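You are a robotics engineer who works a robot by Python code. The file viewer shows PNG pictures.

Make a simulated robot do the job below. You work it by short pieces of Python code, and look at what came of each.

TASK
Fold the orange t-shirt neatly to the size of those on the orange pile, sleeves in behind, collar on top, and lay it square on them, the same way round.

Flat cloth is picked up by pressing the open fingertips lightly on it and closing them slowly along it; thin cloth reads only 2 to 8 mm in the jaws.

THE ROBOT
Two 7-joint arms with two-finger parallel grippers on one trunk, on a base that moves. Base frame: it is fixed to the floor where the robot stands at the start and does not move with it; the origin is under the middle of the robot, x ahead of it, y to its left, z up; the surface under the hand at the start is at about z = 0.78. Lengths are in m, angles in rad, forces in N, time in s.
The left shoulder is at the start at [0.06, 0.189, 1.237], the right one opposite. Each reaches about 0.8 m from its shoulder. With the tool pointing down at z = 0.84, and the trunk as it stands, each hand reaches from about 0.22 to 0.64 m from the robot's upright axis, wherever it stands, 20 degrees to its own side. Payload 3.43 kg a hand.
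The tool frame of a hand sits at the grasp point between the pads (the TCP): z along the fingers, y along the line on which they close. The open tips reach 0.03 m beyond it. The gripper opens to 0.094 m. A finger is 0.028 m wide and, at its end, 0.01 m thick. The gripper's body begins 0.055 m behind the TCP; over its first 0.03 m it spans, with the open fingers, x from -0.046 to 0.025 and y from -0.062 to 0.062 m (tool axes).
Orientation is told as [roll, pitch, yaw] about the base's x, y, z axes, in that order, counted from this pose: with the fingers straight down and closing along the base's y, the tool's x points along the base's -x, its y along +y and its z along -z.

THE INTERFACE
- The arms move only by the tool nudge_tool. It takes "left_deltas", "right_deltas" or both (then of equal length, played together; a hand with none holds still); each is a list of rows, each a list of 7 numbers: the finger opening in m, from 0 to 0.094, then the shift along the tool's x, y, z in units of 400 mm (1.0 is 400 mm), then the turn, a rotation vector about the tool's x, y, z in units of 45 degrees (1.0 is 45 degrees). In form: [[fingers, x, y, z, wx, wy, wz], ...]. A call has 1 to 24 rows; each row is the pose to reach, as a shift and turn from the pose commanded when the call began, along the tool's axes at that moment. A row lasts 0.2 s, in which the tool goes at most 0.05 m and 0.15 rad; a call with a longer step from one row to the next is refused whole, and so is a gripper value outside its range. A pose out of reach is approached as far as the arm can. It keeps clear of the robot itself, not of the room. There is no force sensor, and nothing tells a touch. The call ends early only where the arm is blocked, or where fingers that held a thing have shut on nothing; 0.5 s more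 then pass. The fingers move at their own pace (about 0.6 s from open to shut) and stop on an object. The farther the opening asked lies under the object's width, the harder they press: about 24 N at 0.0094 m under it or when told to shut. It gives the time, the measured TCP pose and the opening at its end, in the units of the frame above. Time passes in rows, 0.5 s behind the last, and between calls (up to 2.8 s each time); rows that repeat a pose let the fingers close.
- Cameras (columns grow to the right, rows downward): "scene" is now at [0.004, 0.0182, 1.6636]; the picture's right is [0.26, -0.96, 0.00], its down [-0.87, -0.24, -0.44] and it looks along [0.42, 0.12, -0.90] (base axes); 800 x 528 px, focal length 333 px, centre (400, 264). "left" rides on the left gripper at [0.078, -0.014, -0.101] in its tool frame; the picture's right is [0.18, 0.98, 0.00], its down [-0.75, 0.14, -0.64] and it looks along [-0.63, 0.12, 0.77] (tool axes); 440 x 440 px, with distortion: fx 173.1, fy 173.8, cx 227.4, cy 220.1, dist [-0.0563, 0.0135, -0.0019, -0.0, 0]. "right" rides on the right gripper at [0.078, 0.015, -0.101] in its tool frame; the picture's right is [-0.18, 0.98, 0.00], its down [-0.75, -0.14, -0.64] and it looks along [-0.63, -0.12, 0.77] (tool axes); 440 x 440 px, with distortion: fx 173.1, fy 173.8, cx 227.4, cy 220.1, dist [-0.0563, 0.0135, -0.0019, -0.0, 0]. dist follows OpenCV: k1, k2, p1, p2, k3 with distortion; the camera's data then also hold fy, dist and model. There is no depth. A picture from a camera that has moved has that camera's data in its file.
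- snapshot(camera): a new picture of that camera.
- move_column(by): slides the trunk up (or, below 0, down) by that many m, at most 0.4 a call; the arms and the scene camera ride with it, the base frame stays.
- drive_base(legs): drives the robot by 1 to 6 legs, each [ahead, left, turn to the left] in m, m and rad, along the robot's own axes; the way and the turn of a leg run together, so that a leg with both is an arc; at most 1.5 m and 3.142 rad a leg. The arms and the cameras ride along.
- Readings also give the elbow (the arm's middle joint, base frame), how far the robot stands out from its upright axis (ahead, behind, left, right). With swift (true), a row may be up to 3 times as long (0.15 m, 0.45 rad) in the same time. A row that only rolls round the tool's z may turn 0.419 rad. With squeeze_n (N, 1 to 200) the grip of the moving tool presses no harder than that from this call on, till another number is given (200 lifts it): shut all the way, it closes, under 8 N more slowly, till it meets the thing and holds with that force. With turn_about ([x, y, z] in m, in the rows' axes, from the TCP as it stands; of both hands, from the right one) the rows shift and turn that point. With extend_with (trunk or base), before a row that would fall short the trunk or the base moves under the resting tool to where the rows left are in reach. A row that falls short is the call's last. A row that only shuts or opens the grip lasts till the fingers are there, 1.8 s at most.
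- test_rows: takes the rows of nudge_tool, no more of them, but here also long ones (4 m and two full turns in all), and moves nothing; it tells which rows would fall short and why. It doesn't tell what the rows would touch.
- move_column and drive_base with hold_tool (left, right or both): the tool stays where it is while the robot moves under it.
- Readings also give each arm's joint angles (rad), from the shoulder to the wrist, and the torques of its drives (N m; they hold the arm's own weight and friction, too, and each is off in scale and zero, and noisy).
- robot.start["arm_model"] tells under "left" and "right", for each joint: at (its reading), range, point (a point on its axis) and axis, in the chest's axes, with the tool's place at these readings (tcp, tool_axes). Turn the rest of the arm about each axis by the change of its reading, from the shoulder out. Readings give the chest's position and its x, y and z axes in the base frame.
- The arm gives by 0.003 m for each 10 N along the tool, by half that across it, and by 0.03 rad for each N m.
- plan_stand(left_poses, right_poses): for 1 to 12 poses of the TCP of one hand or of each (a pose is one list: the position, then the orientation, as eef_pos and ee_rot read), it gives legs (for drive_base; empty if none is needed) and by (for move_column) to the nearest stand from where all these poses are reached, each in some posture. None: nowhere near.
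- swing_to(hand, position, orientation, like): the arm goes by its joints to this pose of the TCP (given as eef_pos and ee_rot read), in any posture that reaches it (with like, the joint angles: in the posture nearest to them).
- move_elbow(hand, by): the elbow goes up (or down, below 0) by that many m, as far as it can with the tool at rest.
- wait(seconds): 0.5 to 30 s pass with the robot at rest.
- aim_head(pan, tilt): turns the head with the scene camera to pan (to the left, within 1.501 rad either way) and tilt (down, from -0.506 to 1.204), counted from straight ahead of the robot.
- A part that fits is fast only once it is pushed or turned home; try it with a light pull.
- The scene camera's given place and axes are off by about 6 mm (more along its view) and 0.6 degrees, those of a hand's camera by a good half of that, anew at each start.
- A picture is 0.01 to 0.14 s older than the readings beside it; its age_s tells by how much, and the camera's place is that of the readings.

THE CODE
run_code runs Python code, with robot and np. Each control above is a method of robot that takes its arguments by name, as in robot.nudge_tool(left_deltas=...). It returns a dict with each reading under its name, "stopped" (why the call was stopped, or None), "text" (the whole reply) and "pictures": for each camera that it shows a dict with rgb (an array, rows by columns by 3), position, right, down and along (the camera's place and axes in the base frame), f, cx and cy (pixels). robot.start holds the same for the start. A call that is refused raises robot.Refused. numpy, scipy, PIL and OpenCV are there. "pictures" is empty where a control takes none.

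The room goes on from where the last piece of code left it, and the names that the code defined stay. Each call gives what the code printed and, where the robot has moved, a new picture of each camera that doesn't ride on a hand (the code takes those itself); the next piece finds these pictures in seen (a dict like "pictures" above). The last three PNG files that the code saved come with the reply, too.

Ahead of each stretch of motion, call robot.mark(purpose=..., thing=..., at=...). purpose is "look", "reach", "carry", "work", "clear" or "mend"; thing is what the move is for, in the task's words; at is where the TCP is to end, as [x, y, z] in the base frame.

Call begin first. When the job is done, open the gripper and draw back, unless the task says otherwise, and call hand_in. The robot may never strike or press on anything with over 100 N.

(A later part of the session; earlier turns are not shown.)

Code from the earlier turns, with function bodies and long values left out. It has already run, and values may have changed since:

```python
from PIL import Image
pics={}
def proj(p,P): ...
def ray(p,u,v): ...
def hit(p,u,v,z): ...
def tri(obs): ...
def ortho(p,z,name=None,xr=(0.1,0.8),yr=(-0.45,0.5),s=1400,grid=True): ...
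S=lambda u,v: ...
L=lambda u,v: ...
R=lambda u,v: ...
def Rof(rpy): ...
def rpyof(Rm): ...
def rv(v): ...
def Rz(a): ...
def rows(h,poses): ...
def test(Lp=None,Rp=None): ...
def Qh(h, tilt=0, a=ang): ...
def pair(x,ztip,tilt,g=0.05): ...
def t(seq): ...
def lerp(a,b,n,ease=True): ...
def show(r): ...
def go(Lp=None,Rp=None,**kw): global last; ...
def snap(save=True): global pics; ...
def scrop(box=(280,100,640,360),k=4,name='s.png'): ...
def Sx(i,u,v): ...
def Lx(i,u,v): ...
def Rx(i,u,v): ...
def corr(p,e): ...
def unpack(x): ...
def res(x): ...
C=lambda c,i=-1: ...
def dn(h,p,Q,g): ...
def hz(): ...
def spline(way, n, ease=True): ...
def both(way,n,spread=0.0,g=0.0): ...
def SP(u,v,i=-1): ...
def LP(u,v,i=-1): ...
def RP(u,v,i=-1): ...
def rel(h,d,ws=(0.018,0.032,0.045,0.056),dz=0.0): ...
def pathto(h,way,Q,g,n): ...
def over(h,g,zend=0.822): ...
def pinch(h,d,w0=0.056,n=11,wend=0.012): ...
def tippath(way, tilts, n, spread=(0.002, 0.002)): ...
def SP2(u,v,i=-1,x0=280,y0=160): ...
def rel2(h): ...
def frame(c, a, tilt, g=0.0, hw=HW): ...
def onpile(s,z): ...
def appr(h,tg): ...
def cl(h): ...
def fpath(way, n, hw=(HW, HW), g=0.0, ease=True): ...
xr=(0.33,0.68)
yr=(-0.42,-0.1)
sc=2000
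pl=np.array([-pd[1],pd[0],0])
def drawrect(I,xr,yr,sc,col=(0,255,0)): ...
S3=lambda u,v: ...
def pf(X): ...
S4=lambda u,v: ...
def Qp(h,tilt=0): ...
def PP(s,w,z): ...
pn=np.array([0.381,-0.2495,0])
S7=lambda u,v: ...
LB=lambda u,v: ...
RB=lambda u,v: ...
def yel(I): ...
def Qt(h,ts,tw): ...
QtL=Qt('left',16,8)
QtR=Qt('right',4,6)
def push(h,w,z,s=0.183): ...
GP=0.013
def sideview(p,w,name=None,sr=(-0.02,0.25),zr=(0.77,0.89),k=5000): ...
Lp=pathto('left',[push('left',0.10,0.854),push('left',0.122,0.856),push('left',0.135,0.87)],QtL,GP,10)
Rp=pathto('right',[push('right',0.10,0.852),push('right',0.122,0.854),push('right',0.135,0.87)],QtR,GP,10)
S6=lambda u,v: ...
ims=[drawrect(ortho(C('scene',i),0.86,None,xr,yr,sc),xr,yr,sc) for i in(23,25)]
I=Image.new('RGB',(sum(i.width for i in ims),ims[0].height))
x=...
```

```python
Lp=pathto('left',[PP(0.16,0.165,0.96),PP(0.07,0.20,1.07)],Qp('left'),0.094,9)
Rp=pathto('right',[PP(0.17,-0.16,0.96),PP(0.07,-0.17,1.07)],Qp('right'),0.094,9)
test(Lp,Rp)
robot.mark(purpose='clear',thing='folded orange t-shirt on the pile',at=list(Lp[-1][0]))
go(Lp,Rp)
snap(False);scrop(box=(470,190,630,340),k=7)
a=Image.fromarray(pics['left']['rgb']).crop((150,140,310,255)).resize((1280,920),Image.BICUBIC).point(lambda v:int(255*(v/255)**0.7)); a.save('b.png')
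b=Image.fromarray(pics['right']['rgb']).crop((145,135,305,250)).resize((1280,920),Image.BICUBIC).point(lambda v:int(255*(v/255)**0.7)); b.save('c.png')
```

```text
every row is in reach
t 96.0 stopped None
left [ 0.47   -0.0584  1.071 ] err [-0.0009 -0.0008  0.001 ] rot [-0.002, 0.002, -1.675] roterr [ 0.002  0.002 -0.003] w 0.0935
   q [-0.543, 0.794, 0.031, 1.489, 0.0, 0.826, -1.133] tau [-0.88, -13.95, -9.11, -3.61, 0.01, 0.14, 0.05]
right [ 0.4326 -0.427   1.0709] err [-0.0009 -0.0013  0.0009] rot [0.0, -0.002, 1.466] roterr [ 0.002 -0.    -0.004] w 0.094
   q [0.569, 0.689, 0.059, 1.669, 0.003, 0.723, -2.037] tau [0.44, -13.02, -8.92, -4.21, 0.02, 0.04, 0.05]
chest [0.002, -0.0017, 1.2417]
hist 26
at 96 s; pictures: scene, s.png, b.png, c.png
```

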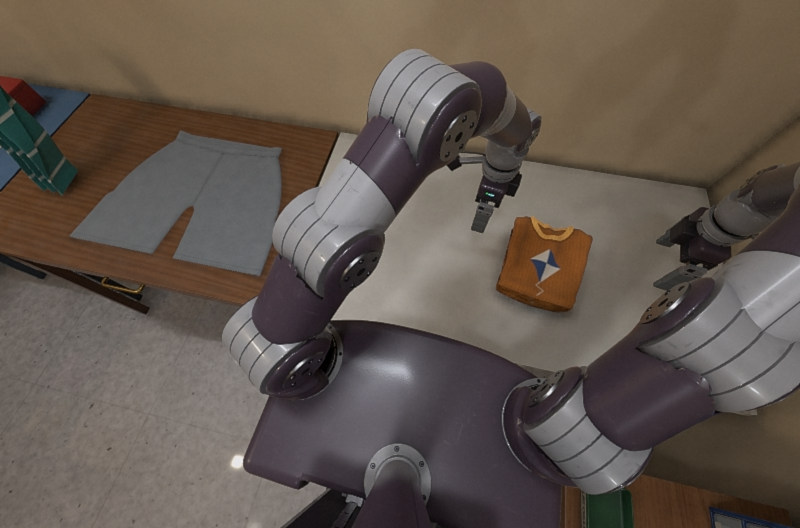

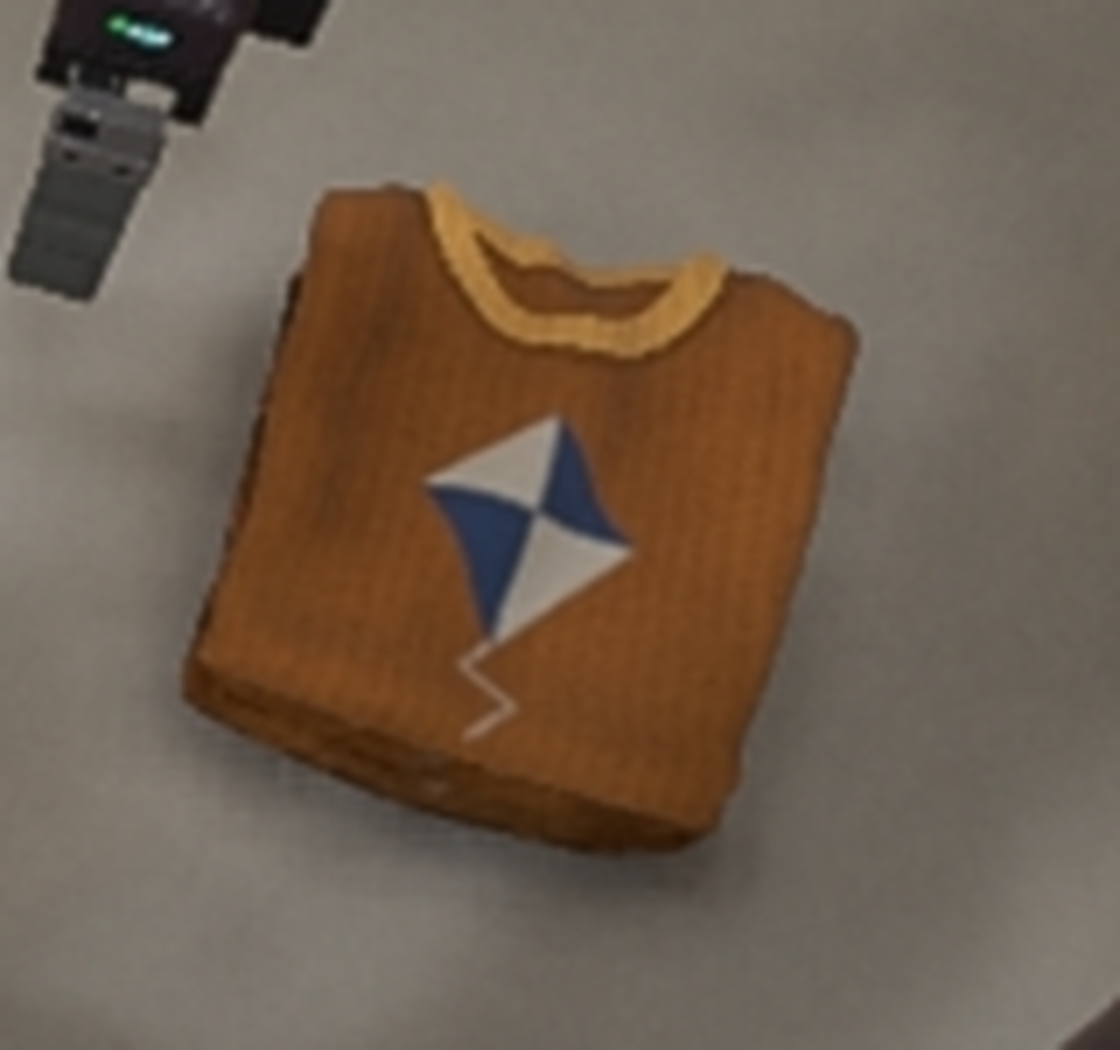

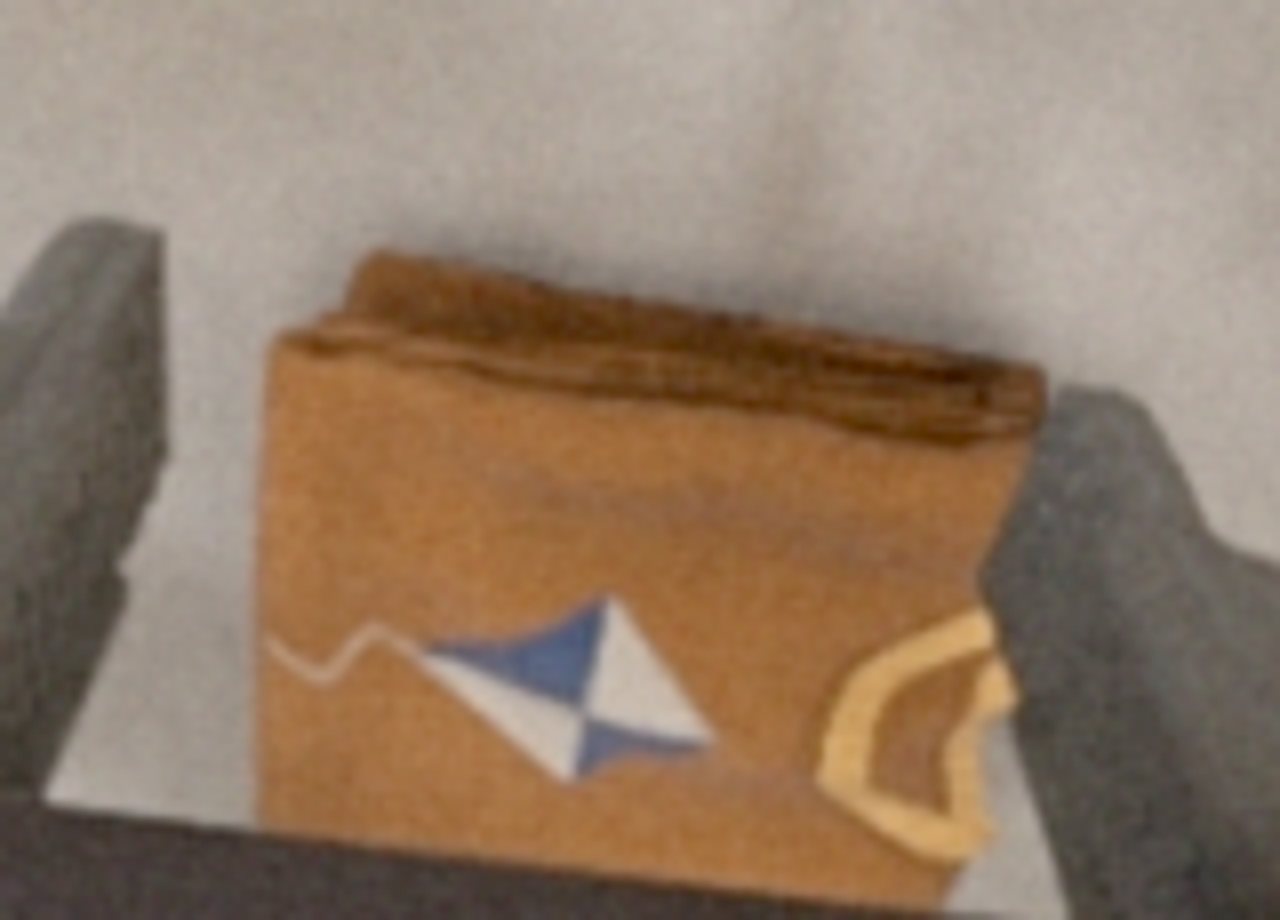

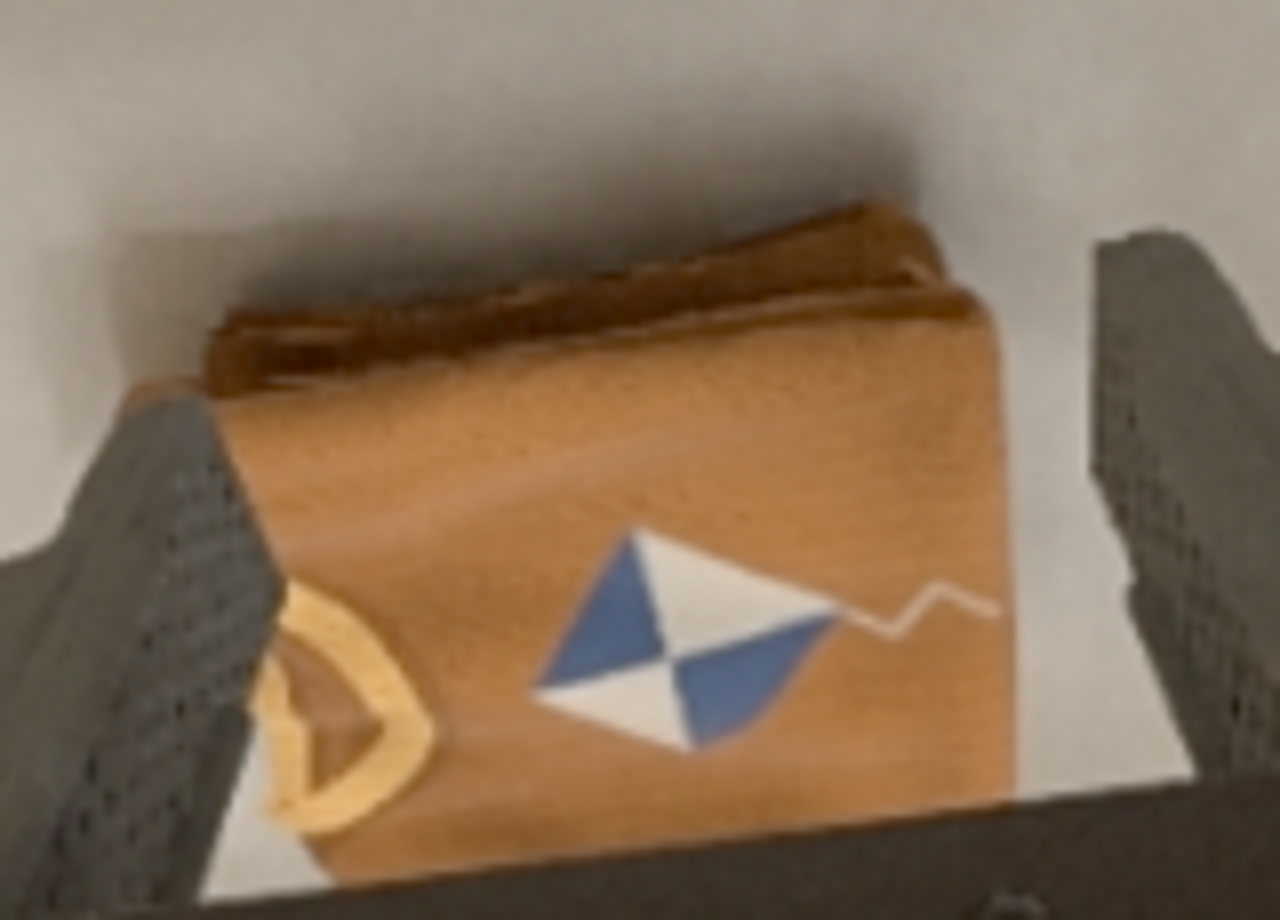

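```python
LB=lambda u,v:(C('left'),150+(u+.5)/8-.5,140+(v+.5)/8-.5)
RB=lambda u,v:(C('right'),145+(u+.5)/8-.5,135+(v+.5)/8-.5)
for n,o in dict(kite=[S7(540,512),LB(586,712),RB(671,658)],kT=[S7(560,413),LB(716,744),RB(534,696)],kB=[S7(494,642),LB(418,650),RB(841,608)],kL=[S7(424,485),LB(611,595),RB(694,752)],kR=[S7(636,552),LB(571,782),RB(636,526)],collar=[S7(580,350),LB(822,735),RB(434,722)],nearL=[S7(197,660),LB(270,345)],nearR=[S7(722,822),RB(992,312)],shR=[S7(858,335),RB(128,392)],shL=[S7(322,200),LB(1040,440)]).items():
    X,r=tri(o); print(n,pf(X),np.round(np.abs(r).max(),1))
```

```text
kite [ 0.097 -0.002  0.868] 0.8
kT [ 0.137 -0.001  0.875] 0.8
kB [0.046 0.001 0.853] 1.0
kL [0.098 0.04  0.863] 0.8
kR [ 0.099 -0.042  0.858] 0.8
collar [0.169 0.001 0.874] 2.4
nearL [-0.001  0.1    0.856] 0.8
nearR [ 0.001 -0.088  0.86 ] 0.7
shR [ 0.218 -0.109  0.865] 0.4
shL [0.203 0.106 0.865] 2.5
at 96 s; pictures: none, as the robot has not moved
```

Request:
hand_in()

```text
Handed in.
```

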